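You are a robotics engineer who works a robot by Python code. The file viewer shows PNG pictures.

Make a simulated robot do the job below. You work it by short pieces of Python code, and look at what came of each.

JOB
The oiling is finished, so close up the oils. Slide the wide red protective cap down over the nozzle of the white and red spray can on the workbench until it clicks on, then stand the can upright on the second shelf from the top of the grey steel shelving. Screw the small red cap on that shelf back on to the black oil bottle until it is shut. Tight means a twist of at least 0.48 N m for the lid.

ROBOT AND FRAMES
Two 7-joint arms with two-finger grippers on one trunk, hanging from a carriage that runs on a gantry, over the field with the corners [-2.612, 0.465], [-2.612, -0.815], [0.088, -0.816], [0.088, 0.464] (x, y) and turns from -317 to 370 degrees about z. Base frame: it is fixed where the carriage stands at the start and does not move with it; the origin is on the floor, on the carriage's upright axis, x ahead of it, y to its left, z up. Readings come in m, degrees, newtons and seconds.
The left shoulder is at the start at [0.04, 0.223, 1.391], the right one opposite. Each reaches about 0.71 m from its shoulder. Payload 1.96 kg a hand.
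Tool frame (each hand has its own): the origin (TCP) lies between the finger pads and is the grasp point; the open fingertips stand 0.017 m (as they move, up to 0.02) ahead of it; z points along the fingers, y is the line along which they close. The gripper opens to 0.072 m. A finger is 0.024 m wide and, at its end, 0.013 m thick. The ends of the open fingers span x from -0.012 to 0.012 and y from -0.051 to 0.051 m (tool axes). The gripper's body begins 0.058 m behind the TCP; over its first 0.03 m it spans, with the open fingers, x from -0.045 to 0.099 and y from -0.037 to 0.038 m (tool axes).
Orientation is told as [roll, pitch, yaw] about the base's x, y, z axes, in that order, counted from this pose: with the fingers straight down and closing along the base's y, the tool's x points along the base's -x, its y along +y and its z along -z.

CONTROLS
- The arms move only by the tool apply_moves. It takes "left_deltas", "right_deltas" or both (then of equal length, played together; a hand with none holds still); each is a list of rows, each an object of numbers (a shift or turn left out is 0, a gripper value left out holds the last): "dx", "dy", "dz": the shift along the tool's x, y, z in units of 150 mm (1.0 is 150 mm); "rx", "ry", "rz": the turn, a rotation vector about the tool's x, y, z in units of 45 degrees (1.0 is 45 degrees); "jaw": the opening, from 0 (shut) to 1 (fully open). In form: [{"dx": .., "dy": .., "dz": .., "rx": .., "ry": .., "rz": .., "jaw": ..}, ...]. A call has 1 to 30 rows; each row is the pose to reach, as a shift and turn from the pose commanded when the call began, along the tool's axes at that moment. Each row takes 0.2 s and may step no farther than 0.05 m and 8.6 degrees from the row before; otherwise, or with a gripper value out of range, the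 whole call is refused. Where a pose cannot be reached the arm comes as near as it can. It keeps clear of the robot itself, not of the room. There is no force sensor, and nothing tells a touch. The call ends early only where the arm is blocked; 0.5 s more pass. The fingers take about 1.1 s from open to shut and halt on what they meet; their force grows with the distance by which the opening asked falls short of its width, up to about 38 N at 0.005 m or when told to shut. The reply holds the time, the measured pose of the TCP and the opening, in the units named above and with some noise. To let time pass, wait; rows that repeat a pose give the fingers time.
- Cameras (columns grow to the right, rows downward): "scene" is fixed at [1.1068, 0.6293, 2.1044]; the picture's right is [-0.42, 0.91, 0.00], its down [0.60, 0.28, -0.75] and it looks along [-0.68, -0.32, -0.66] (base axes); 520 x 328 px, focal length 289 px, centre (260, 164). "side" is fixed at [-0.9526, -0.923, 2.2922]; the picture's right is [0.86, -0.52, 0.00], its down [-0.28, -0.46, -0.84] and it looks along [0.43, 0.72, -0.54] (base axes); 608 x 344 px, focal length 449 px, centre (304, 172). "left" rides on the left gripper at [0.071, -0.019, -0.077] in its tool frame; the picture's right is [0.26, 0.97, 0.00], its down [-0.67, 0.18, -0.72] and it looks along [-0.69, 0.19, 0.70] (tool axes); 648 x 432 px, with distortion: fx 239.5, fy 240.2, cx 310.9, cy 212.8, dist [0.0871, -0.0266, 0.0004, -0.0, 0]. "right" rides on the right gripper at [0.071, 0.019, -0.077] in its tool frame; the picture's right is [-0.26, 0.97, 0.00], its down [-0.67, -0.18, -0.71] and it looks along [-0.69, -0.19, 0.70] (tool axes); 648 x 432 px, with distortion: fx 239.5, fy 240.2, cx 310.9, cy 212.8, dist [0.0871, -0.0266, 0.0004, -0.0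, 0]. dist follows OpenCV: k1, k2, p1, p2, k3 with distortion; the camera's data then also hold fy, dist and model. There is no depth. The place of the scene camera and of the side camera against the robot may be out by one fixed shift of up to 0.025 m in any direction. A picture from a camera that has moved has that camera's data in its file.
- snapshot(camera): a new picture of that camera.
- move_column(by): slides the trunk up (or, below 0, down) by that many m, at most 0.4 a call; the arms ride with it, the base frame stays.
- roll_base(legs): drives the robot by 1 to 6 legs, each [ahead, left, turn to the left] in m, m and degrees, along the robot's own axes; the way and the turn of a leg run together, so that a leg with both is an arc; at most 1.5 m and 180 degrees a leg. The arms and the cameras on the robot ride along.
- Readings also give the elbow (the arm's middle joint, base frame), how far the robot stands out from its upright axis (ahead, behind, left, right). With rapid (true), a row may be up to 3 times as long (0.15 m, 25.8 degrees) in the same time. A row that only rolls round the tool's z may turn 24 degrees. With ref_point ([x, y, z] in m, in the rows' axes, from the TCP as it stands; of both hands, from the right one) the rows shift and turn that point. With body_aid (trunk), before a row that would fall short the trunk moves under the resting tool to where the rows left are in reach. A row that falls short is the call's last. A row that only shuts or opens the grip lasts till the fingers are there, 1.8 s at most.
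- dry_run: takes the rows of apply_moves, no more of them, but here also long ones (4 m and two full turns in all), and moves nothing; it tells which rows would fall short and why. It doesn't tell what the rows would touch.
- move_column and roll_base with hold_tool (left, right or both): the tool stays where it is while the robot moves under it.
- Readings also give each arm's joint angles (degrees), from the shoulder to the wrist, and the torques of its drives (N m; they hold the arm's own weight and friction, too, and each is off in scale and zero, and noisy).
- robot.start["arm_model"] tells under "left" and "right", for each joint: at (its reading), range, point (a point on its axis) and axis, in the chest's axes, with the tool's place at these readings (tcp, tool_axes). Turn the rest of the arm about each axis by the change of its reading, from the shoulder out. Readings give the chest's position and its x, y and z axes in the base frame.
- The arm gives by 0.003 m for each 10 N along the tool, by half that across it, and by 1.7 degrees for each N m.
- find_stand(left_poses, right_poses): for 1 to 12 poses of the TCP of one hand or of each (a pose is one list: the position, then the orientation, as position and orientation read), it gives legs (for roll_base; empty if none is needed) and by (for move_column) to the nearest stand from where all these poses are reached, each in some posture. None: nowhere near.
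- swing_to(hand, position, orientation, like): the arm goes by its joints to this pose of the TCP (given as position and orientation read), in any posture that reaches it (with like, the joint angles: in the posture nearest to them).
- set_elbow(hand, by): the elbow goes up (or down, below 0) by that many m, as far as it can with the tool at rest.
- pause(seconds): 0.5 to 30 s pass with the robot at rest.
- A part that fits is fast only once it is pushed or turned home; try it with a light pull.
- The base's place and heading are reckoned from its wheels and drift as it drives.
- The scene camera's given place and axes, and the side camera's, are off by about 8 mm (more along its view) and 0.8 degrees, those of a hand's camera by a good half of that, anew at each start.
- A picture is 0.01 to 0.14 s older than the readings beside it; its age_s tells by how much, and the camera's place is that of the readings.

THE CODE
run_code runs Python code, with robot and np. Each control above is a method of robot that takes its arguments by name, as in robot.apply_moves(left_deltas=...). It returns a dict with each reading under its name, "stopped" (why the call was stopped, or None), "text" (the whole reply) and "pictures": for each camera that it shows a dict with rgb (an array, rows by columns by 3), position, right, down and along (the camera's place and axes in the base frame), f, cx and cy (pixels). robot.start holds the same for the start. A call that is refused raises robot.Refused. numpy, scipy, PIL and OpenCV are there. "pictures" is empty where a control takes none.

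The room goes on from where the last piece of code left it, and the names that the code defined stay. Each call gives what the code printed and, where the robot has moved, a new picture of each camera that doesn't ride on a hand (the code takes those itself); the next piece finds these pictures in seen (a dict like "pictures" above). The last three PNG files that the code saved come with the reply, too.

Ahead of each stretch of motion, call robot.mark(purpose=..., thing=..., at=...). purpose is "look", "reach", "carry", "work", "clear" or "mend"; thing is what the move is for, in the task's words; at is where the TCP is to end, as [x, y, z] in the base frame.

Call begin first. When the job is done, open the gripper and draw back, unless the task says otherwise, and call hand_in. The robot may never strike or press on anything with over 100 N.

Request:
begin()

```text
The code runs in /workdir/runs/start0.
time: 0.0
left_position: [0.3382, 0.382, 1.4517]
left_orientation: [-0.1, -0.1, 0.0]
left_finger_gap: 0.0721
left_joint angles: [162.5, 1.3, -49.7, 82.9, -66.8, -76.5, 17.7]
left_joint torques: [11.83, -4.01, -0.81, -4.15, 0.0, 0.11, -0.03]
left_elbow: [0.1327, 0.2493, 1.6332]
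right_position: [0.2504, 0.0489, 1.4315]
right_orientation: [0.0, 0.0, -0.1]
right_finger_gap: 0.072
right_joint angles: [161.1, -6.8, 74.3, 87.3, 61.8, -71.4, 13.3]
right_joint torques: [5.83, 6.9, 1.26, -6.74, 0.03, -0.04, 0.05]
right_elbow: [0.13, -0.166, 1.6297]
trunk travel left (down, up): [-0.714, 0.126]
robot x, y, heading: [0.0009, 0.0001, -0.2]
stands out: [0.382, 0.094, 0.447, 0.279]
chest position: [-0.0013, 0.0007, 1.3907]
chest axes: [[1.0, 0.0, 0.0], [0.0, 1.0, 0.0], [0.0, 0.0, 1.0]]
at 0 s; pictures: scene, side
```

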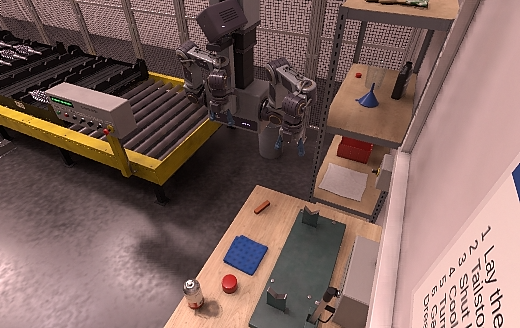

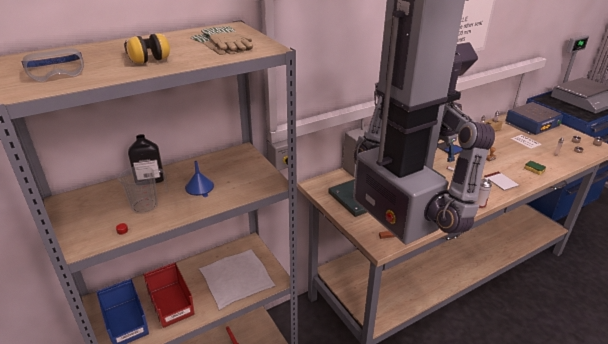

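```python
import numpy as np, cv2
from PIL import Image
print(robot.start.keys())
print(robot.start['arm_model'])
for k,v in robot.start['pictures'].items():
    print(k, {a:b for a,b in v.items() if a!='rgb'})
def save(p,name,s=2,crop=None):
    im=p['rgb'] if isinstance(p,dict) else p
    if crop: im=im[crop[1]:crop[3],crop[0]:crop[2]]
    im=cv2.resize(np.ascontiguousarray(im),None,fx=s,fy=s,interpolation=cv2.INTER_CUBIC)
    Image.fromarray(im).save(name)
L0=robot.snapshot(camera='left'); R0=robot.snapshot(camera='right')
print(L0['text'])
print(L0.keys())
save(L0['pictures']['left'],'l.png'); save(R0['pictures']['right'],'r.png')
save(robot.start['pictures']['scene'],'s.png',3)
```

```text
dict_keys(['stopped', 'text', 'time', 'left_position', 'left_orientation', 'left_finger_gap', 'left_joint angles', 'left_joint torques', 'left_elbow', 'right_position', 'right_orientation', 'right_finger_gap', 'right_joint angles', 'right_joint torques', 'right_elbow', 'trunk travel left (down, up)', 'robot x, y, heading', 'stands out', 'chest position', 'chest axes', 'pictures', 'arm_model'])
{'left': {'at': [162.49, 1.31, -49.67, 82.93, -66.77, -76.45, 17.67], 'range': [[-66.0, 170.0], [-23.0, 147.0], [-147.0, 147.0], [2.0, 144.0], [-84.0, 84.0], [-115.0, 115.0], [-172.0, 172.0]], 'point': [[0.04, 0.1579, 0.0], [0.04, 0.2227, 0.0], [0.0635, 0.2245, 0.0746], [0.1354, 0.2498, 0.2426], [0.273, 0.4027, 0.2508], [0.3373, 0.3822, 0.2345], [0.3373, 0.3822, 0.1795]], 'axis': [[0.0, -1.0, 0.0], [-0.9537, 0.0, 0.3008], [-0.3007, -0.0228, -0.9534], [-0.7314, 0.6471, 0.2152], [0.2231, -0.0711, 0.9722], [-0.3037, -0.9528, 0.0], [-0.0001, 0.0, 1.0]], 'slides': [False, False, False, False, False, False, False], 'tcp': [0.3373, 0.3822, 0.0615], 'tool_axes': [[-1.0, 0.0001, -0.0001], [0.0001, 1.0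, 0.0], [0.0001, 0.0, -1.0]]}, 'right': {'at': [161.12, -6.79, 74.33, 87.26, 61.8, -71.43, 13.26], 'range': [[-66.0, 170.0], [-23.0, 147.0], [-147.0, 147.0], [2.0, 144.0], [-84.0, 84.0], [-115.0, 115.0], [-172.0, 172.0]], 'point': [[0.04, -0.1579, 0.0], [0.04, -0.2227, 0.0], [0.0651, -0.2134, 0.0735], [0.1298, -0.1653, 0.2394], [0.1861, 0.0326, 0.2352], [0.2502, 0.0477, 0.213], [0.2501, 0.0478, 0.158]], 'axis': [[0.0, -1.0, 0.0], [0.9462, 0.0, -0.3236], [0.3213, 0.1182, 0.9396], [-0.9214, 0.2682, 0.2814], [-0.3105, -0.0724, -0.9478], [0.2293, -0.9734, -0.0008], [-0.0005, 0.0007, -1.0]], 'slides': [False, False, False, False, False, False, False], 'tcp': [0.2501, 0.0479, 0.04], 'tool_axes': [[-1.0, 0.0, 0.0005], [0.0, 1.0, 0.0007], [-0.0005, 0.0007, -1.0]]}}
scene {'position': array([1.1068, 0.6293, 2.1044]), 'right': array([-0.4217,  0.9067,  0.    ]), 'down': array([ 0.6009,  0.2795, -0.7489]), 'along': array([-0.679 , -0.3158, -0.6627]), 'f': 288.8, 'cx': 260.0, 'cy': 164.0, 'age_s': 0.102}
right {'position': array([0.1785, 0.0668, 1.507 ]), 'right': array([0.2621, 0.9651, 0.0015]), 'down': array([ 0.6746, -0.1844,  0.7148]), 'along': array([ 0.6902, -0.1863, -0.6993]), 'f': 239.5, 'cx': 310.9, 'cy': 212.8, 'fy': 240.2, 'dist': array([ 0.0871, -0.0266,  0.0004, -0.    ,  0.    ]), 'model': 'radial', 'age_s': 0.094}
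left {'position': array([0.266 , 0.3624, 1.5309]), 'right': array([-0.2623,  0.965 ,  0.0013]), 'down': array([0.6752, 0.1825, 0.7147]), 'along': array([ 0.6895,  0.1884, -0.6994]), 'f': 239.5, 'cx': 310.9, 'cy': 212.8, 'fy': 240.2, 'dist': array([ 0.0871, -0.0266,  0.0004, -0.    ,  0.    ]), 'model': 'radial', 'age_s': 0.079}
side {'position': array([-0.9526, -0.923 ,  2.2922]), 'right': array([ 0.8557, -0.5175,  0.    ]), 'down': array([-0.2805, -0.4638, -0.8404]), 'along': array([ 0.4349,  0.7191, -0.542 ]), 'f': 448.9, 'cx': 304.0, 'cy': 172.0, 'age_s': 0.096}
taken
dict_keys(['stopped', 'text', 'taken', 'pictures'])
at 0 s; pictures: l.png, r.png, s.png
```

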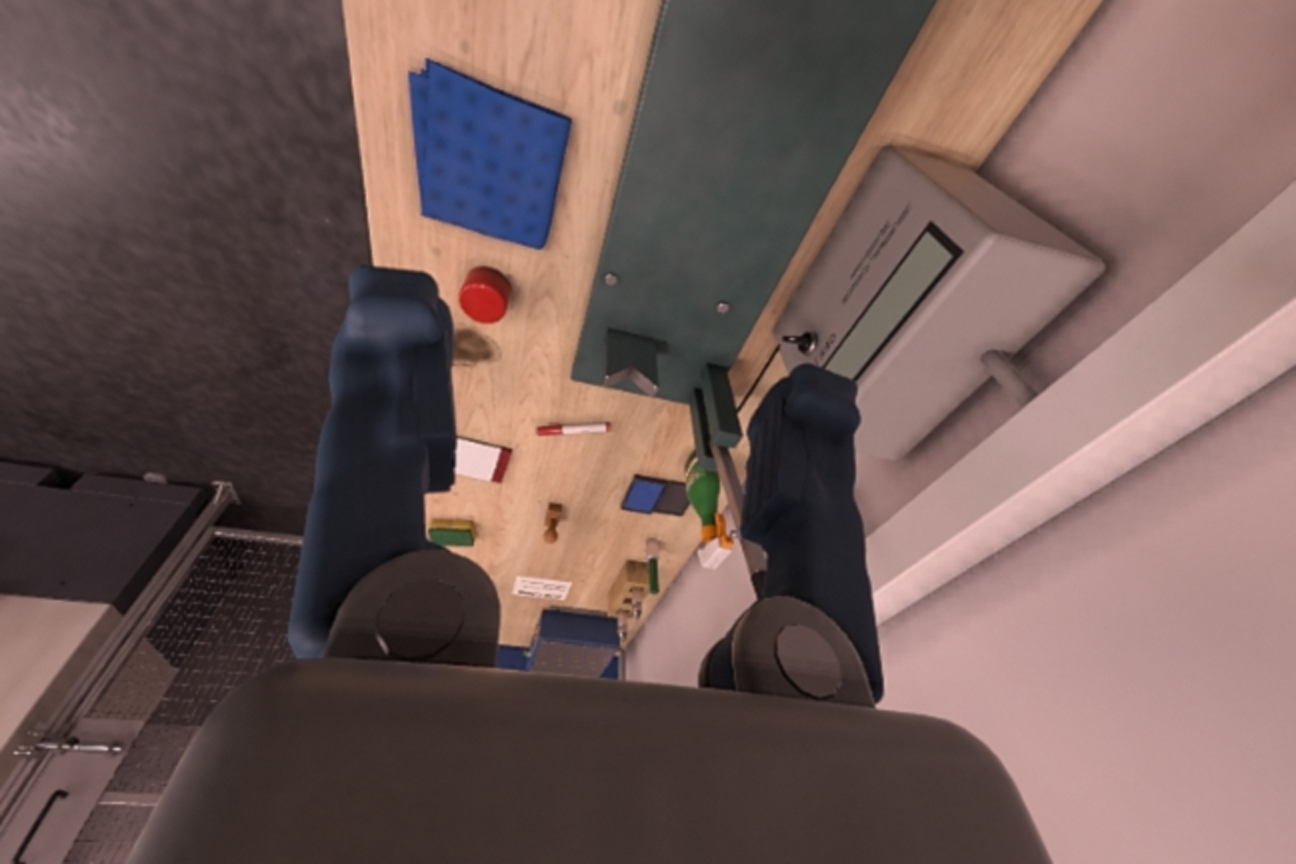

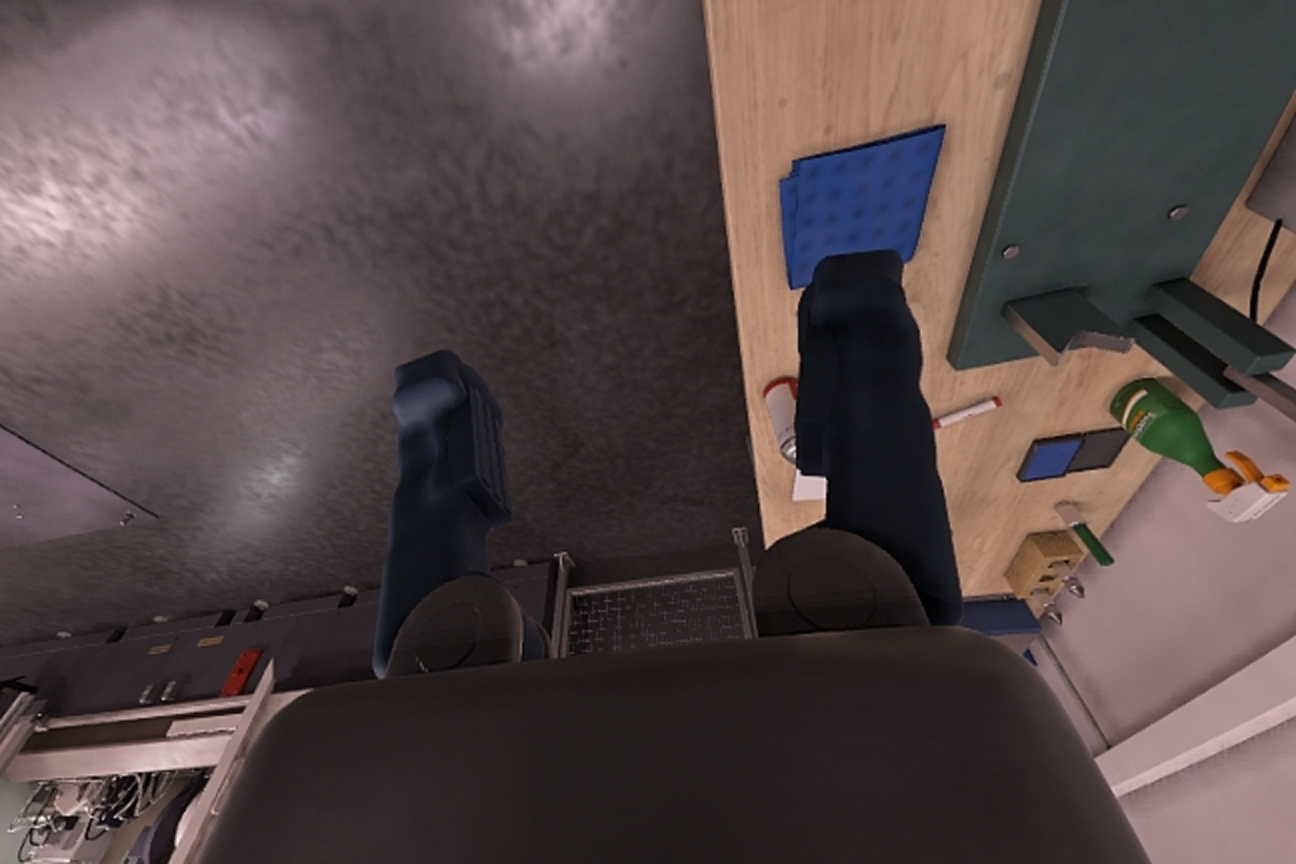

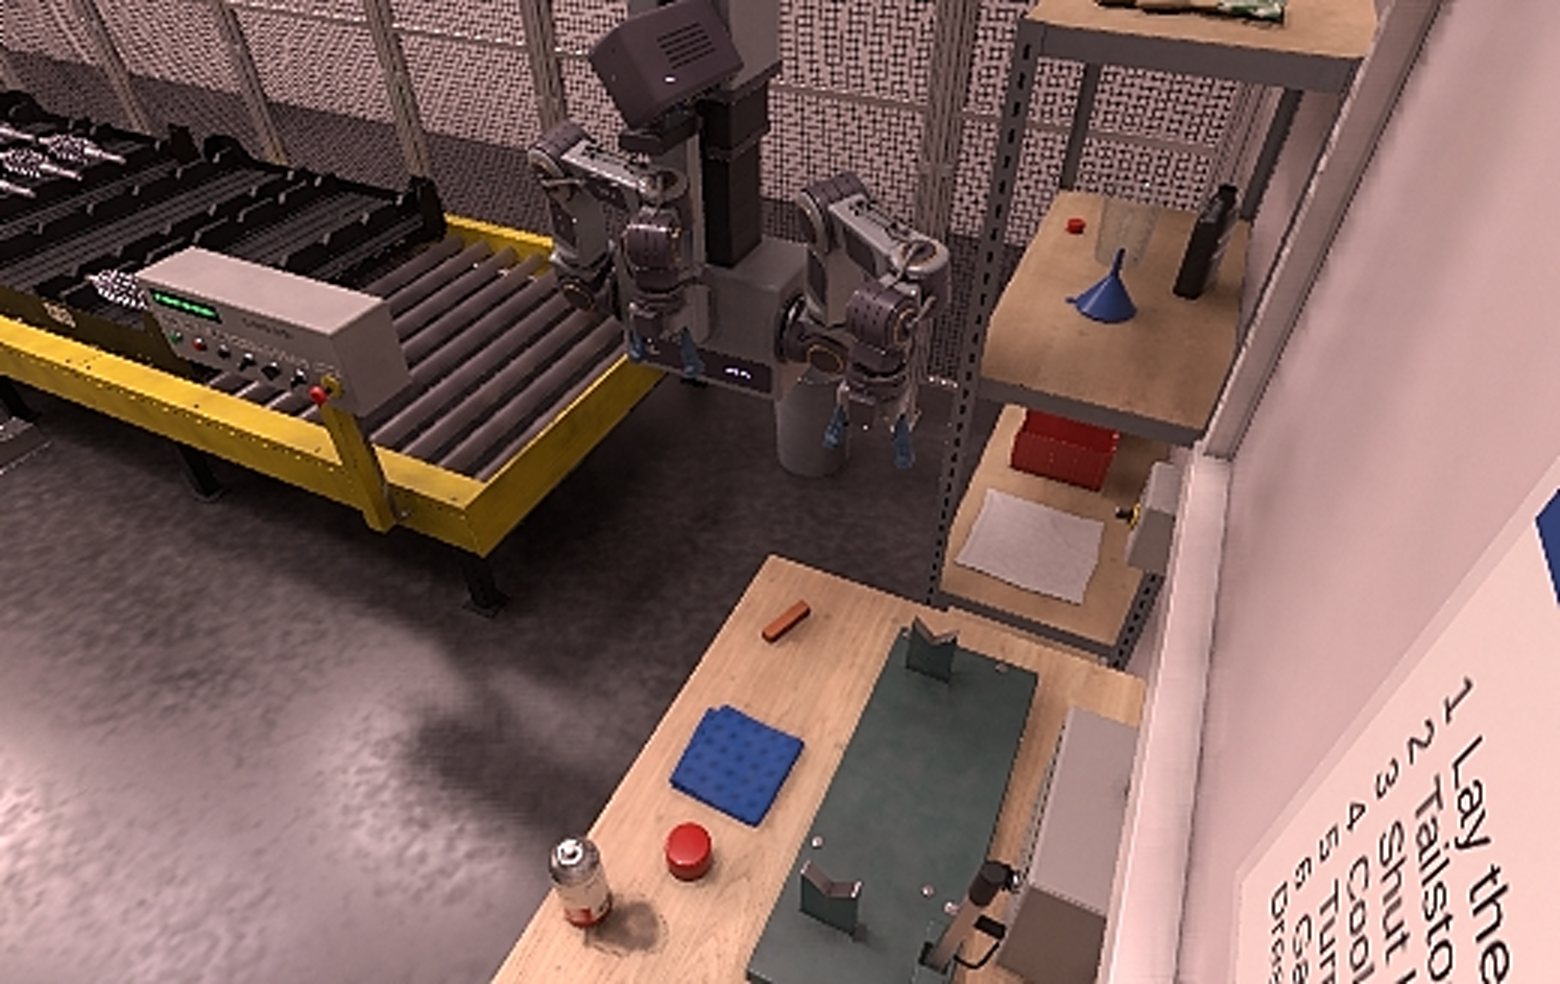

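```python
from scipy.spatial.transform import Rotation as Rot
def ray(p,u,v):
    if 'dist' in p:
        K=np.array([[p['f'],0,p['cx']],[0,p['fy'],p['cy']],[0,0,1.]])
        x,y=cv2.undistortPointsIter(np.array([[[u,v]]],float),K,np.array(p['dist'],float),None,None,(3,100,1e-9))[0,0]
    else:
        x=(u-p['cx'])/p['f']; y=(v-p['cy'])/p['f']
    d=x*np.array(p['right'])+y*np.array(p['down'])+np.array(p['along'])
    return np.array(p['position'],float), d/np.linalg.norm(d)
def onz(p,u,v,z):
    o,d=ray(p,u,v); return o+d*(z-o[2])/d[2]
def proj(p,X):
    X=np.atleast_2d(X)-np.array(p['position'])
    c=np.stack([X@np.array(p['right']),X@np.array(p['down']),X@np.array(p['along'])],1)
    x=c[:,0]/c[:,2]; y=c[:,1]/c[:,2]
    if 'dist' in p:
        k1,k2,p1,p2,k3=p['dist']; r2=x*x+y*y; g=1+k1*r2+k2*r2*r2
        x,y=x*g+2*p1*x*y+p2*(r2+2*x*x), y*g+p1*(r2+2*y*y)+2*p2*x*y
    return np.stack([p['cx']+p['f']*x,p['cy']+p.get('fy',p['f'])*y],1)
def tri(*obs):
    A=np.zeros((3,3));b=np.zeros(3);rs=[]
    for p,u,v in obs:
        o,d=ray(p,u,v);M=np.eye(3)-np.outer(d,d);A+=M;b+=M@o;rs.append((o,M))
    X=np.linalg.solve(A,b)
    return X,[round(float(np.linalg.norm(M@(X-o))),4) for o,M in rs]
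def zoom(p,name,box,s=6,pts=None,step=10,gain=1.0):
    im=p['rgb'] if isinstance(p,dict) else p
    x0,y0,x1,y1=box
    x0=max(0,x0);y0=max(0,y0);x1=min(im.shape[1],x1);y1=min(im.shape[0],y1)
    im=im[y0:y1,x0:x1]
    if gain!=1.0: im=(255*(im/255.)**(1/gain)).astype(np.uint8)
    im=cv2.resize(np.ascontiguousarray(im),None,fx=s,fy=s,interpolation=cv2.INTER_CUBIC)
    for x in range((x0//step+1)*step,x1,step):
        X=int((x-x0+0.5)*s); cv2.line(im,(X,0),(X,8),(255,255,0),1); cv2.putText(im,str(x),(X-12,20),0,0.4,(255,255,0),1)
    for y in range((y0//step+1)*step,y1,step):
        Y=int((y-y0+0.5)*s); cv2.line(im,(0,Y),(8,Y),(255,255,0),1); cv2.putText(im,str(y),(10,Y+4),0,0.4,(255,255,0),1)
    if pts is not None:
        for u,v in pts:
            if np.isfinite(u) and abs(u)<5000 and abs(v)<5000: cv2.circle(im,(int((u-x0+0.5)*s),int((v-y0+0.5)*s)),1,(0,255,0),-1)
    Image.fromarray(im).save(name)
S0=robot.start['pictures']['scene']; D0=robot.start['pictures']['side']; PL0=L0['pictures']['left']; PR0=R0['pictures']['right']
zoom(D0,'a.png',(0,20,310,344),4,step=20)
zoom(D0,'b.png',(290,90,608,300),4,step=20)
zoom(S0,'c.png',(160,220,280,328),9)
```

```text
at 0 s; pictures: a.png, b.png, c.png
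```

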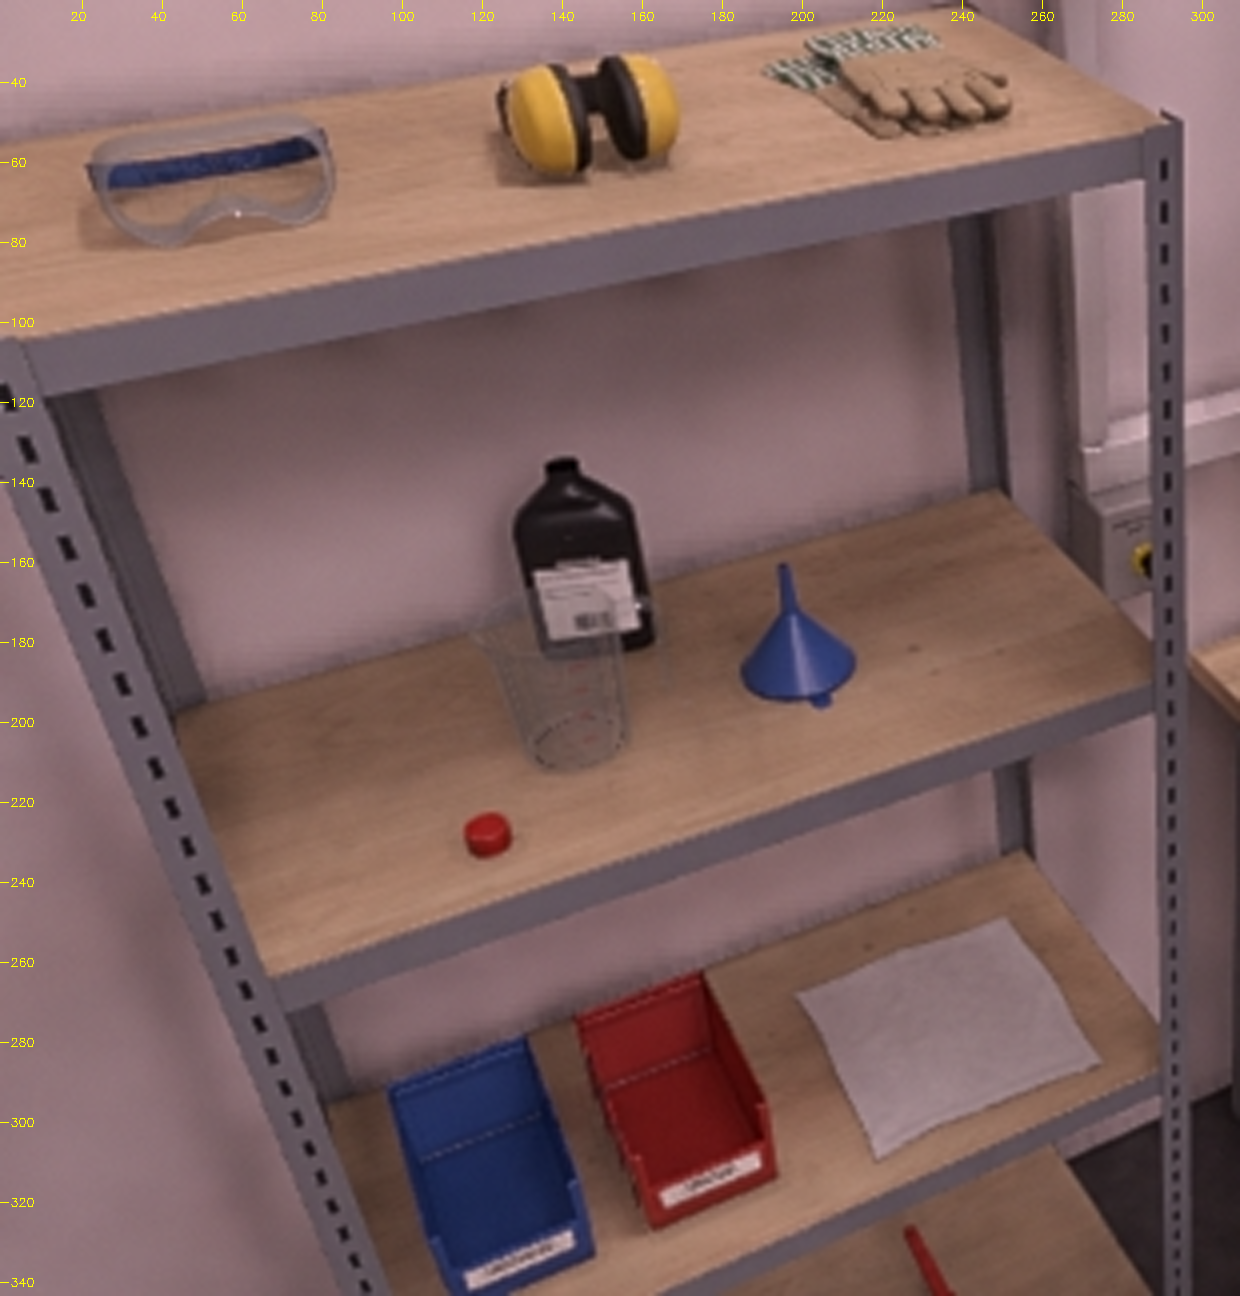

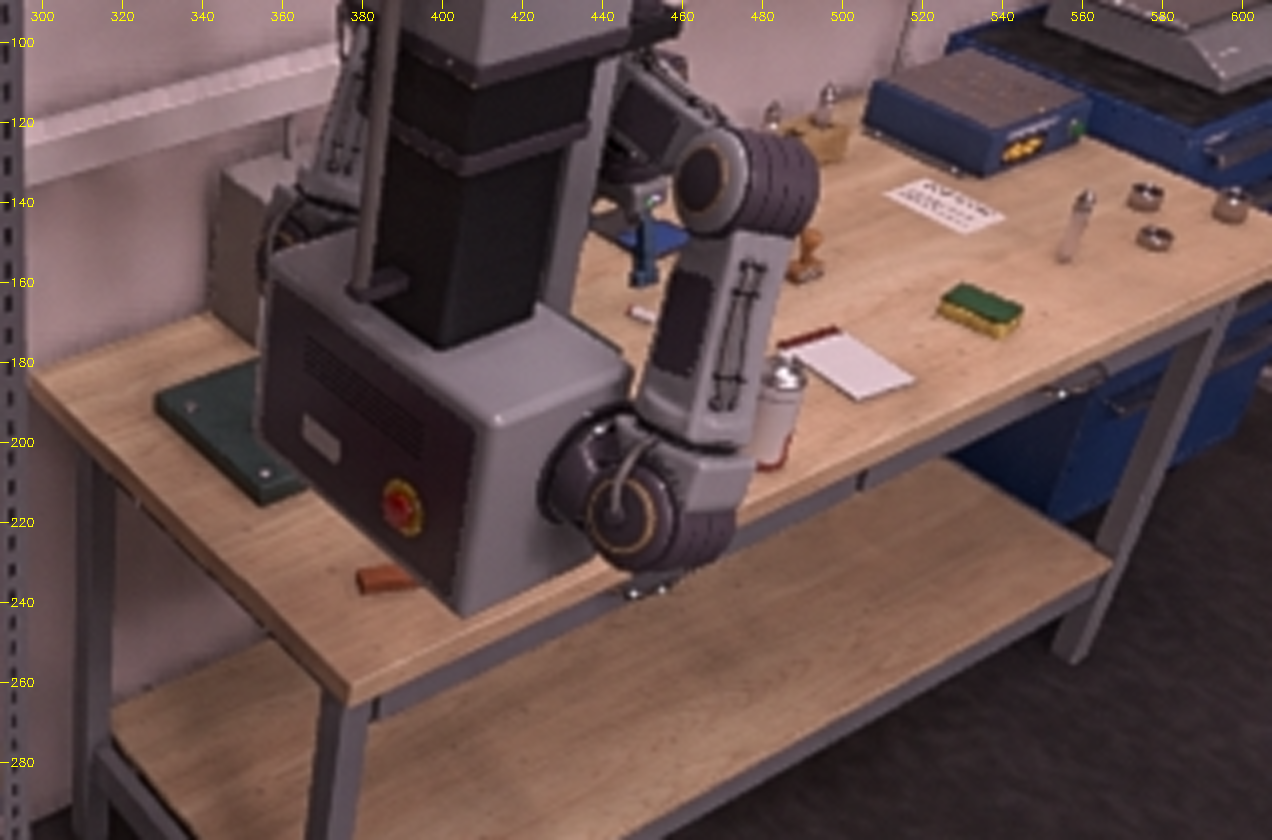

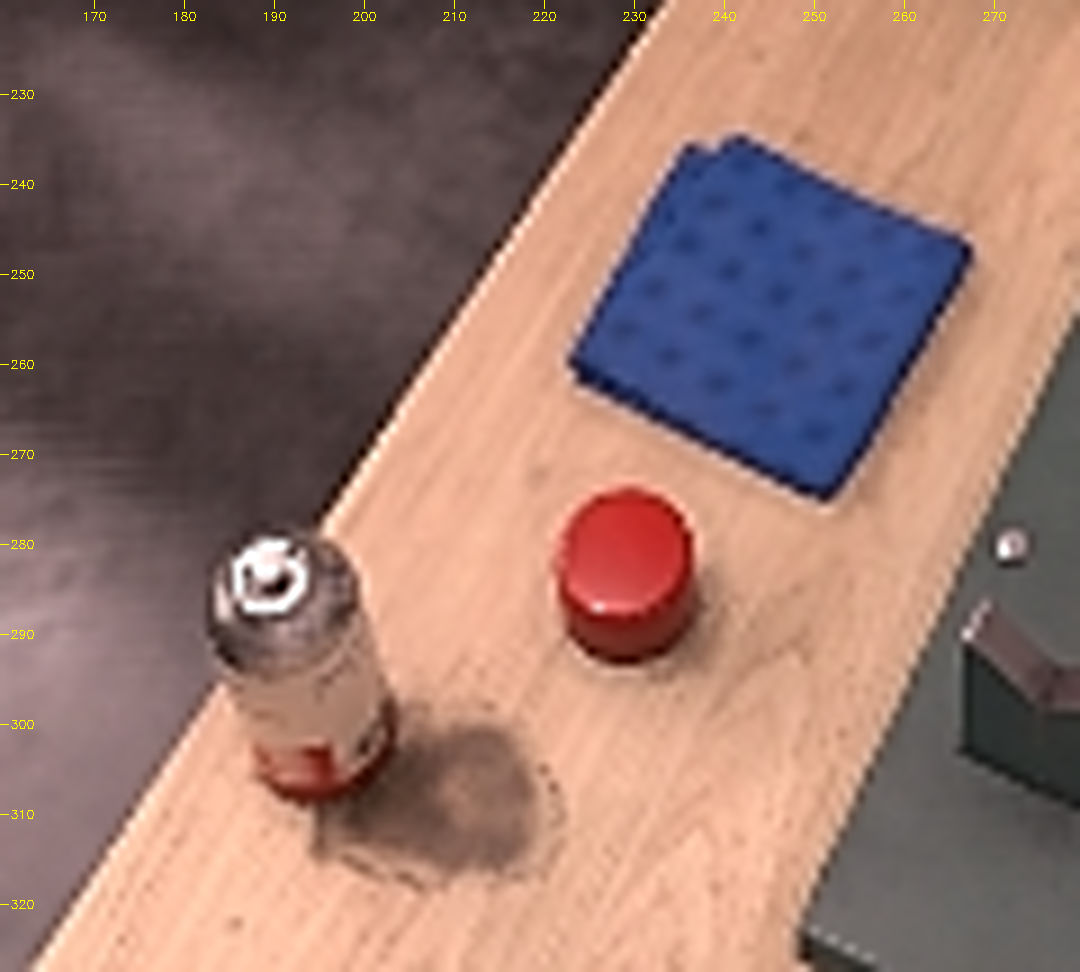

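```python
zoom(S0,'a.png',(310,0,470,160),7,gain=1.3)
zoom(PL0,'b.png',(180,10,400,240),5)
zoom(PR0,'c.png',(350,40,640,280),4)
```

```text
at 0 s; pictures: a.png, b.png, c.png
```

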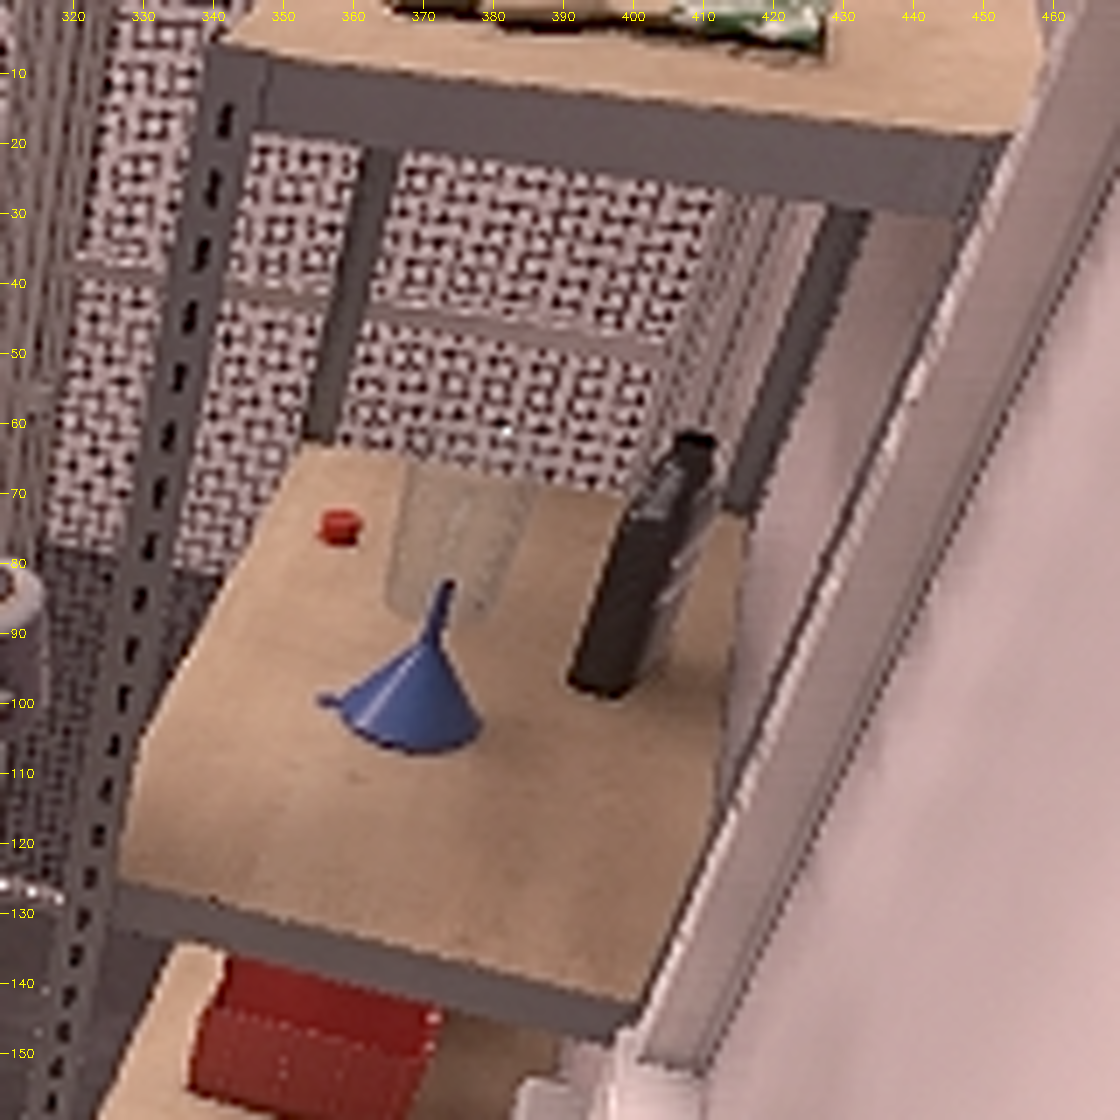

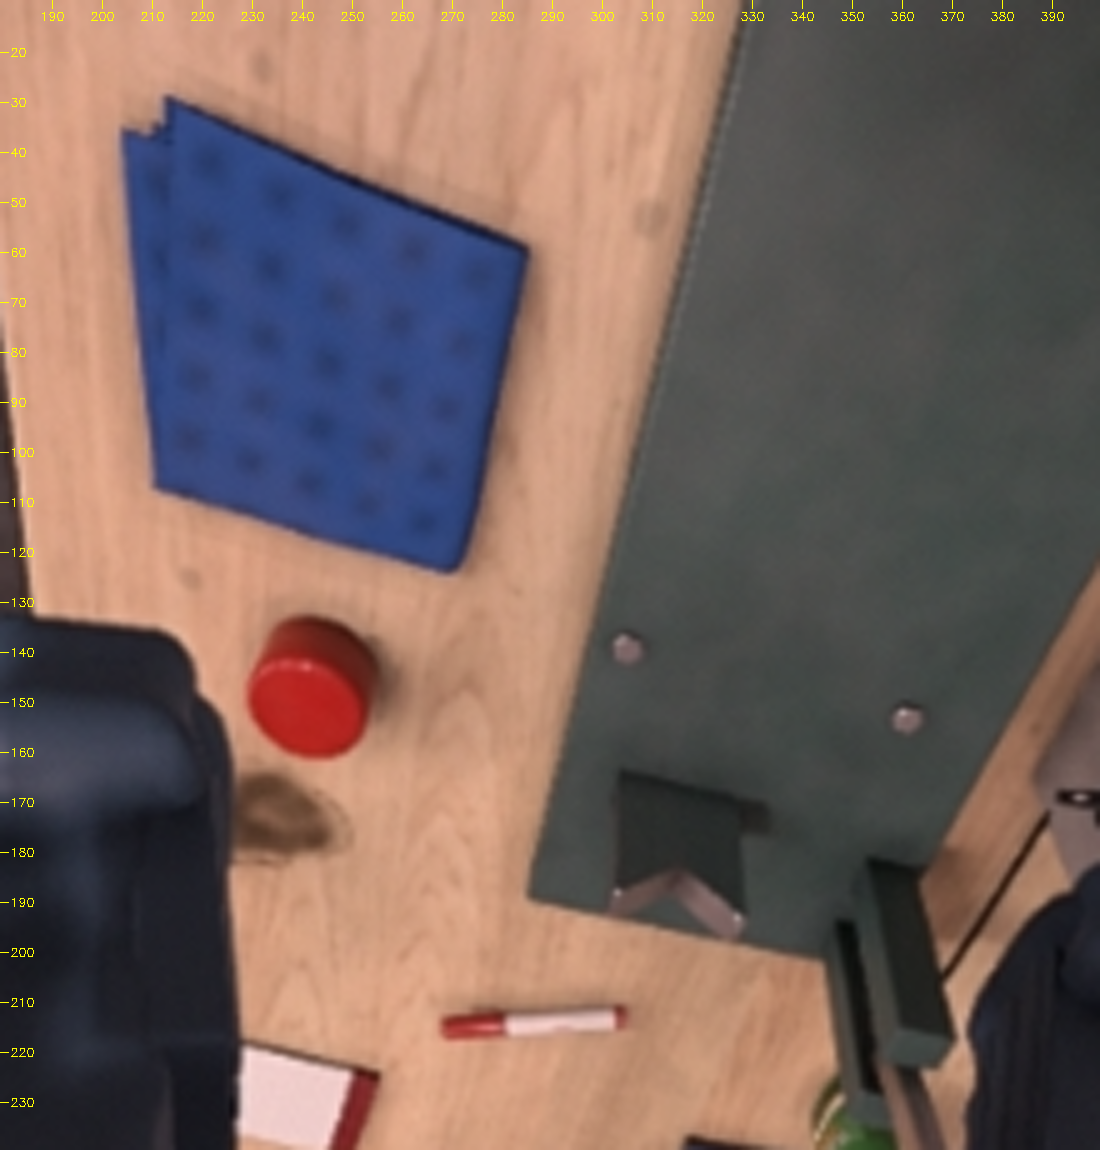

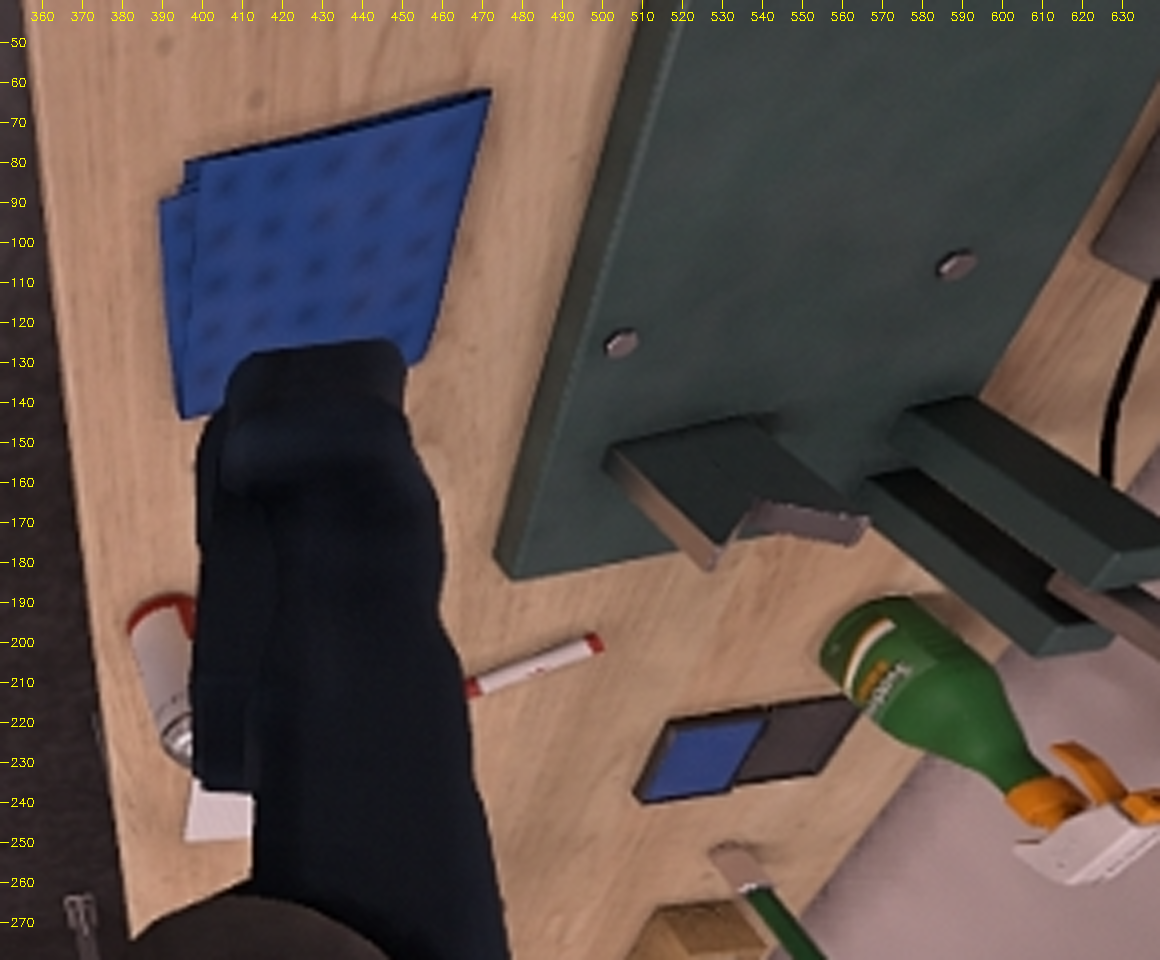

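```python
print('cloth c1',tri((PL0,285,59.5),(PR0,472,62.5)),tri((PL0,285,59.5),(PR0,472,62.5),(S0,267.5,247)))
print('cloth c2',tri((PL0,213,29),(PR0,396,80)),tri((PL0,213,29),(PR0,396,80),(S0,241,234.5)))
print('cloth c3',tri((PL0,210.5,107),(PR0,394.5,144)),tri((PL0,210.5,107),(PR0,394.5,144),(S0,222.5,260)))
print('bolt1',tri((PL0,305,139.3),(PR0,505,125.5)),tri((PL0,305,139.3),(PR0,505,125.5),(S0,272,280.3)))
print('bolt2',tri((PL0,361,153.3),(PR0,589,105.7)))
print('pen',tri((PL0,304.8,213),(PR0,499.5,200.3)))
print('cap top',tri((PL0,241.3,151),(S0,229,281)))
print('can top',tri((D0,486,180),(S0,189,282.5)))
print('can base',tri((PR0,391,197),(S0,196,301)))
print('bench corner',tri((D0,376.5,262),(S0,257.3,184.8)))
print('small cap',tri((D0,121.3,226.5),(S0,358,73.5)))
print('funnel tip',tri((D0,195.3,160.5),(S0,373.7,82.5)))
print('bottle top',tri((D0,139.7,135),(S0,408.7,62)))
print('shelf far front',tri((D0,66.5,263.5),(S0,352.5,63)))
print('shelf far back',tri((D0,43,198),(S0,416,73)))
print('top shelf near front',tri((D0,292,50),(S0,341,6)))
```

```text
cloth c1 (array([0.42166284, 0.34960301, 0.91851747]), [0.0043, 0.0043]) (array([0.41714656, 0.34679649, 0.93070309]), [0.0058, 0.0048, 0.0017])
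cloth c2 (array([0.41284541, 0.2008648 , 0.91202234]), [0.0041, 0.0041]) (array([0.40716993, 0.20143567, 0.92708414]), [0.0063, 0.005, 0.0026])
cloth c3 (array([0.56558924, 0.19356621, 0.92516626]), [0.005, 0.005]) (array([0.56161982, 0.19303331, 0.93206694]), [0.0054, 0.0053, 0.0017])
bolt1 (array([0.57036951, 0.43244796, 0.95247386]), [0.0049, 0.0049]) (array([0.56715332, 0.43135233, 0.95708714]), [0.0055, 0.0047, 0.0015])
bolt2 (array([0.5706961 , 0.59042358, 0.95211957]), [0.0053, 0.0053])
pen (array([0.86013493, 0.50425736, 0.92797204]), [0.0051, 0.0051])
cap top (array([0.64659626, 0.2756983 , 0.96525775]), [0.0, 0.0])
can top (array([0.75509947, 0.17723488, 1.06836667]), [0.001, 0.001])
can base (array([0.75686666, 0.18172234, 0.91877267]), [0.0002, 0.0002])
bench corner (array([0.05295784, 0.12652743, 0.91258987]), [0.0043, 0.0043])
small cap (array([-0.86736877,  0.44648093,  1.27433202]), [0.007, 0.007])
funnel tip (array([-0.53965217,  0.57147927,  1.37735805]), [0.0059, 0.0059])
bottle top (array([-0.69857696,  0.7183118 ,  1.46366964]), [0.0084, 0.0084])
shelf far front (array([-1.05945443,  0.37116136,  1.26008655]), [0.0038, 0.0038])
shelf far back (array([-1.08800028,  0.80452493,  1.25673818]), [0.0072, 0.0072])
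top shelf near front (array([-0.20941224,  0.38071744,  1.81224936]), [0.0039, 0.0039])
at 0 s; pictures: none, as the robot has not moved
```

```python
from scipy.optimize import least_squares
AM=robot.start['arm_model']
R0m=np.diag([-1.,1,-1])
def rpy2R(o): return Rot.from_euler('xyz',o,degrees=True).as_matrix()@R0m
def R2rpy(R): return Rot.from_matrix(R@R0m.T).as_euler('xyz',degrees=True)
def rotm(a,t):
    a=np.array(a,float);a/=np.linalg.norm(a);K=np.array([[0,-a[2],a[1]],[a[2],0,-a[0]],[-a[1],a[0],0]])
    return np.eye(3)+np.sin(t)*K+(1-np.cos(t))*K@K
def Rz(d): return rotm([0,0,1],np.radians(d))
def fk(h,q,full=False):
    m=AM[h];R=np.eye(3);t=np.zeros(3);pts=[];ax=[]
    for i in range(7):
        p=np.array(m['point'][i]);a=np.array(m['axis'][i])
        pts.append(R@p+t);ax.append(R@a)
        Ri=rotm(a,np.radians(q[i]-m['at'][i]))
        t=R@(p-Ri@p)+t;R=R@Ri
    P=R@np.array(m['tcp'])+t;RR=R@np.array(m['tool_axes']).T
    return (P,RR,np.array(pts),np.array(ax)) if full else (P,RR)
def jac(h,q):
    P,RR,pts,ax=fk(h,q,True)
    return np.vstack([np.cross(ax,P-pts).T,ax.T])
RNG=np.array(AM['left']['range'])
def ik(h,P,R,q0,w=0.002,marg=2):
    lo=np.array(AM[h]['range'])[:,0]+marg;hi=np.array(AM[h]['range'])[:,1]-marg
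    q0=np.clip(np.array(q0,float),lo+1e-3,hi-1e-3)
    def f(q):
        p,r=fk(h,q)
        return np.r_[(p-P)*10,Rot.from_matrix(r@R.T).as_rotvec()*2,w*np.radians(q-q0)]
    s=least_squares(f,q0,bounds=(lo,hi),x_scale=30,max_nfev=60)
    r=f(s.x)
    return s.x,np.linalg.norm(r[:3])/10,np.degrees(np.linalg.norm(r[3:6])/2)
def toolR(az,pitch,roll=0):
    # fingers point toward azimuth az, 'pitch' deg below horizontal (90=down); camera (tool x) on the upper/back side for roll=180, see below
    z=np.array([np.cos(np.radians(pitch))*np.cos(np.radians(az)),np.cos(np.radians(pitch))*np.sin(np.radians(az)),-np.sin(np.radians(pitch))])
    y=np.array([-np.sin(np.radians(az)),np.cos(np.radians(az)),0]);x=np.cross(y,z)
    return np.stack([x,y,z],1)@Rz(roll)
print(toolR(0,90).round(2),toolR(0,0).round(2),toolR(0,0,180).round(2),sep='\n')
for h in ['left','right']:
    for q in ([0,0,0,2,0,0,0],[0,0,0,20,0,0,0],[90,0,0,2,0,0,0]):
        P,RR,pts,ax=fk(h,q,True);print(h,q,P.round(3),pts.round(3).tolist(),RR.round(2).tolist())
zoom(S0,'a.png',(165,0,325,170),7,gain=1.4)
```

```text
[[-1.  0.  0.]
 [ 0.  1.  0.]
 [-0.  0. -1.]]
[[ 0.  0.  1.]
 [ 0.  1.  0.]
 [-1.  0.  0.]]
[[ 0.  0.  1.]
 [ 0. -1.  0.]
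 [ 1.  0.  0.]]
left [0, 0, 0, 2, 0, 0, 0] [ 0.024  0.223 -0.708] [[0.04, 0.158, 0.0], [0.04, 0.223, 0.0], [0.04, 0.223, -0.078], [0.012, 0.223, -0.261], [0.033, 0.223, -0.465], [0.03, 0.223, -0.535], [0.029, 0.223, -0.59]] [[-1.0, -0.0, -0.03], [-0.0, 1.0, -0.0], [0.03, -0.0, -1.0]]
left [0, 0, 0, 20, 0, 0, 0] [-0.114  0.223 -0.69 ] [[0.04, 0.158, 0.0], [0.04, 0.223, 0.0], [0.04, 0.223, -0.078], [0.012, 0.223, -0.261], [-0.031, 0.223, -0.462], [-0.055, 0.223, -0.527], [-0.074, 0.223, -0.579]] [[-0.94, -0.0, -0.34], [-0.0, 1.0, -0.0], [0.34, -0.0, -0.94]]
left [90, 0, 0, 2, 0, 0, 0] [ 0.748  0.223 -0.016] [[0.04, 0.158, 0.0], [0.04, 0.223, 0.0], [0.118, 0.223, 0.0], [0.301, 0.223, -0.028], [0.505, 0.223, -0.007], [0.575, 0.223, -0.01], [0.63, 0.223, -0.011]] [[-0.03, 0.0, 1.0], [-0.0, 1.0, -0.0], [-1.0, -0.0, -0.03]]
right [0, 0, 0, 2, 0, 0, 0] [ 0.024 -0.223 -0.708] [[0.04, -0.158, 0.0], [0.04, -0.223, 0.0], [0.04, -0.223, -0.078], [0.012, -0.223, -0.261], [0.033, -0.223, -0.465], [0.03, -0.223, -0.535], [0.029, -0.223, -0.59]] [[-1.0, -0.0, -0.03], [-0.0, 1.0, -0.0], [0.03, -0.0, -1.0]]
right [0, 0, 0, 20, 0, 0, 0] [-0.114 -0.223 -0.69 ] [[0.04, -0.158, 0.0], [0.04, -0.223, 0.0], [0.04, -0.223, -0.078], [0.012, -0.223, -0.261], [-0.031, -0.223, -0.462], [-0.055, -0.223, -0.527], [-0.074, -0.223, -0.579]] [[-0.94, -0.0, -0.34], [-0.0, 1.0, -0.0], [0.34, -0.0, -0.94]]
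right [90, 0, 0, 2, 0, 0, 0] [ 0.748 -0.223 -0.016] [[0.04, -0.158, 0.0], [0.04, -0.223, 0.0], [0.118, -0.223, 0.0], [0.301, -0.223, -0.028], [0.505, -0.223, -0.007], [0.575, -0.223, -0.01], [0.63, -0.223, -0.011]] [[-0.03, 0.0, 1.0], [-0.0, 1.0, -0.0], [-1.0, -0.0, -0.03]]
at 0 s; pictures: a.png
```

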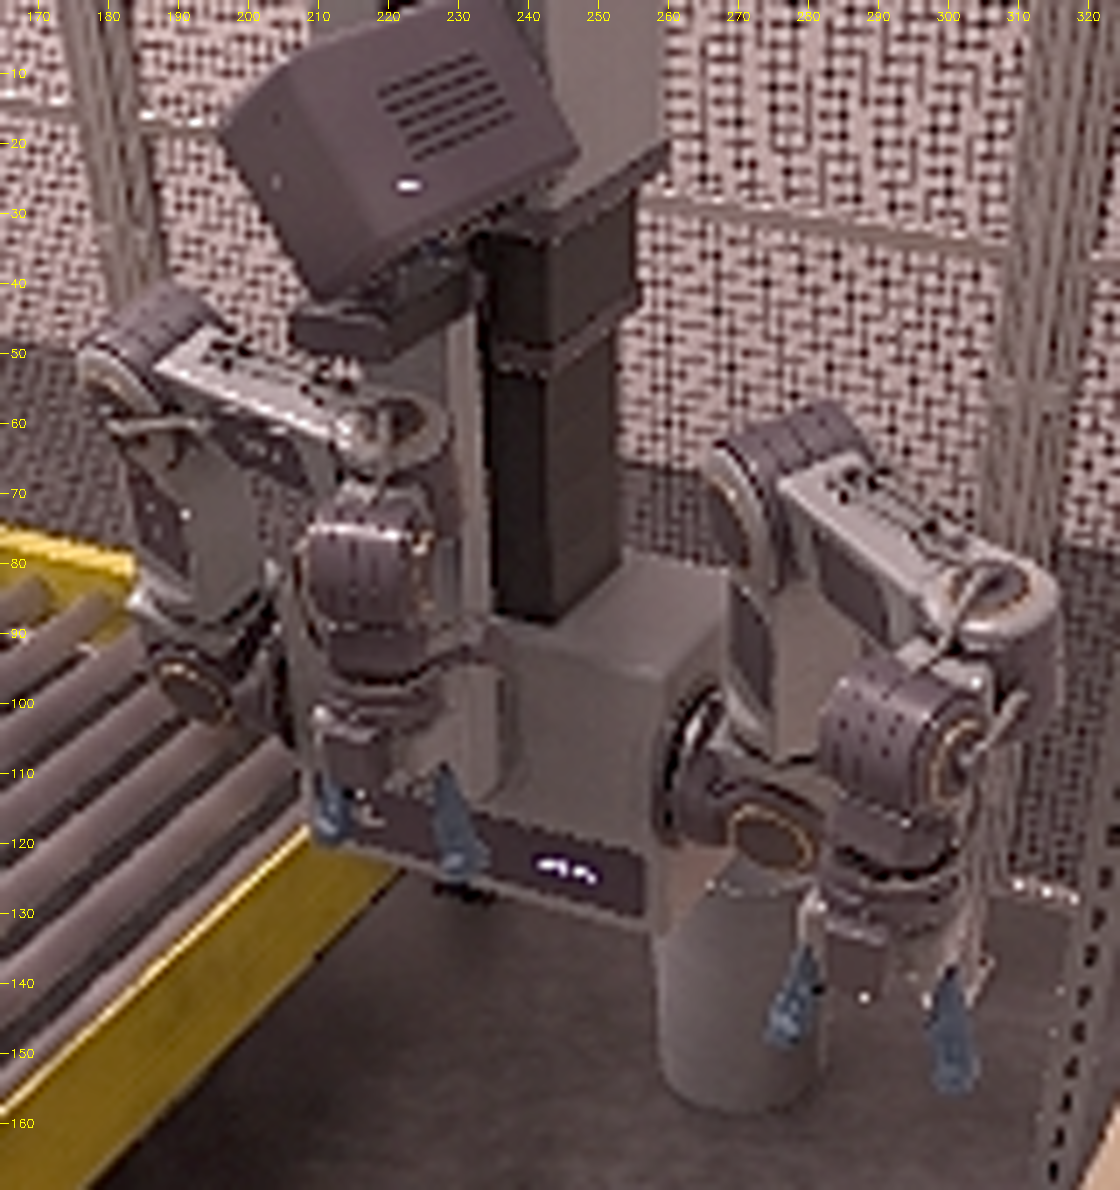

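```python
def onplane(p,u,v,i,val):
    o,d=ray(p,u,v); return (o+d*(val-o[i])/d[i]).round(3)
print('chest back bottom right',onplane(D0,405.5,243,0,-0.09),'top',onplane(D0,412,194,0,-0.09),'left top',onplane(D0,358,157,0,-0.09))
print('chest front bottom left',onplane(S0,258,132,1,0.15),'top',onplane(S0,259,95,1,0.15))
print('head front',onplane(S0,196,19,1,-0.05),onplane(S0,208,8,1,0.05),onplane(S0,210,42,1,0.0),onplane(S0,213,50,1,0.03))
print('fingers S0',proj(S0,[[0.3382,0.382+0.043,1.4517-0.017],[0.3382,0.382-0.043,1.4517-0.017],[0.2504,0.0489+0.043,1.4315-0.017],[0.2504,0.0489-0.043,1.4315-0.017]]).round(1))
print('fingers D0',proj(D0,[[0.3382,0.382+0.043,1.4517-0.017],[0.3382,0.382-0.043,1.4517-0.017],[0.2504,0.0489+0.043,1.4315-0.017],[0.2504,0.0489-0.043,1.4315-0.017]]).round(1))
print('vblock1 base',onz(S0,309,226,0.95).round(3),'vblock2',onz(S0,276,307,0.95).round(3),'orange',onz(S0,262,207,0.92).round(3))
print('V top', tri((PL0,302.5,189),(PR0,527,180)))
for n,(u,v) in dict(fl=(66.5,263.5),bl=(43,198),br=(249,142),fr=(288,187),jug=(143.5,205),funnel=(199,187),botL=(136,184),botR=(162.5,180)).items():
    print(n,onz(D0,u,v,1.257).round(3))
for n,(u,v) in dict(fl=(352.5,63),bl=(416,73),fr=(326.5,124.5),botF=(391,97.5),botB=(399.5,99),funnel=(368,102),jug=(373,84)).items():
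    print(n,onz(S0,u,v,1.257).round(3))
print('top beam bottom',onplane(D0,11,118.5,1,0.37),onplane(D0,286,58,1,0.37),'top',onplane(D0,6,104.5,1,0.37))
print('jug top',onplane(D0,138,174,1,0.53),onplane(D0,117,178,1,0.53),onplane(D0,165,170,1,0.53))
zoom(D0,'a.png',(105,125,225,245),9,gain=1.5)
```

```text
chest back bottom right [-0.09  -0.142  1.295] top [-0.09  -0.136  1.49 ] left top [-0.09   0.137  1.482]
chest front bottom left [0.099 0.15  1.317] top [0.086 0.15  1.503]
head front [ 0.19  -0.05   1.808] [0.254 0.05  1.867] [0.191 0.    1.736] [0.221 0.03  1.721]
fingers S0 [[298.9 159.1]
 [276.6 152.7]
 [229.9 128.6]
 [212.3 123.8]]
fingers D0 [[395.5 112. ]
 [408.8 119.4]
 [434.9 153.7]
 [451.8 163.7]]
vblock1 base [0.235 0.486 0.95 ] vblock2 [0.655 0.487 0.95 ] orange [0.2   0.219 0.92 ]
V top (array([0.65241978, 0.44678926, 1.05665724]), [0.0021, 0.0021])
fl [-1.061  0.381  1.257]
bl [-1.091  0.818  1.257]
br [-0.209  0.81   1.257]
fr [-0.235  0.388  1.257]
jug [-0.767  0.569  1.257]
funnel [-0.543  0.574  1.257]
botL [-0.756  0.728  1.257]
botR [-0.655  0.701  1.257]
fl [-1.059  0.369  1.257]
bl [-1.07   0.8    1.257]
fr [-0.191  0.41   1.257]
botF [-0.637  0.683  1.257]
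botB [-0.639  0.731  1.257]
funnel [-0.524  0.567  1.257]
jug [-0.774  0.558  1.257]
top beam bottom [-1.057  0.37   1.779] [-0.241  0.37   1.797] top [-1.056  0.37   1.818]
jug top [-0.765  0.53   1.419] [-0.836  0.53   1.426] [-0.67   0.53   1.405]
at 0 s; pictures: a.png
```

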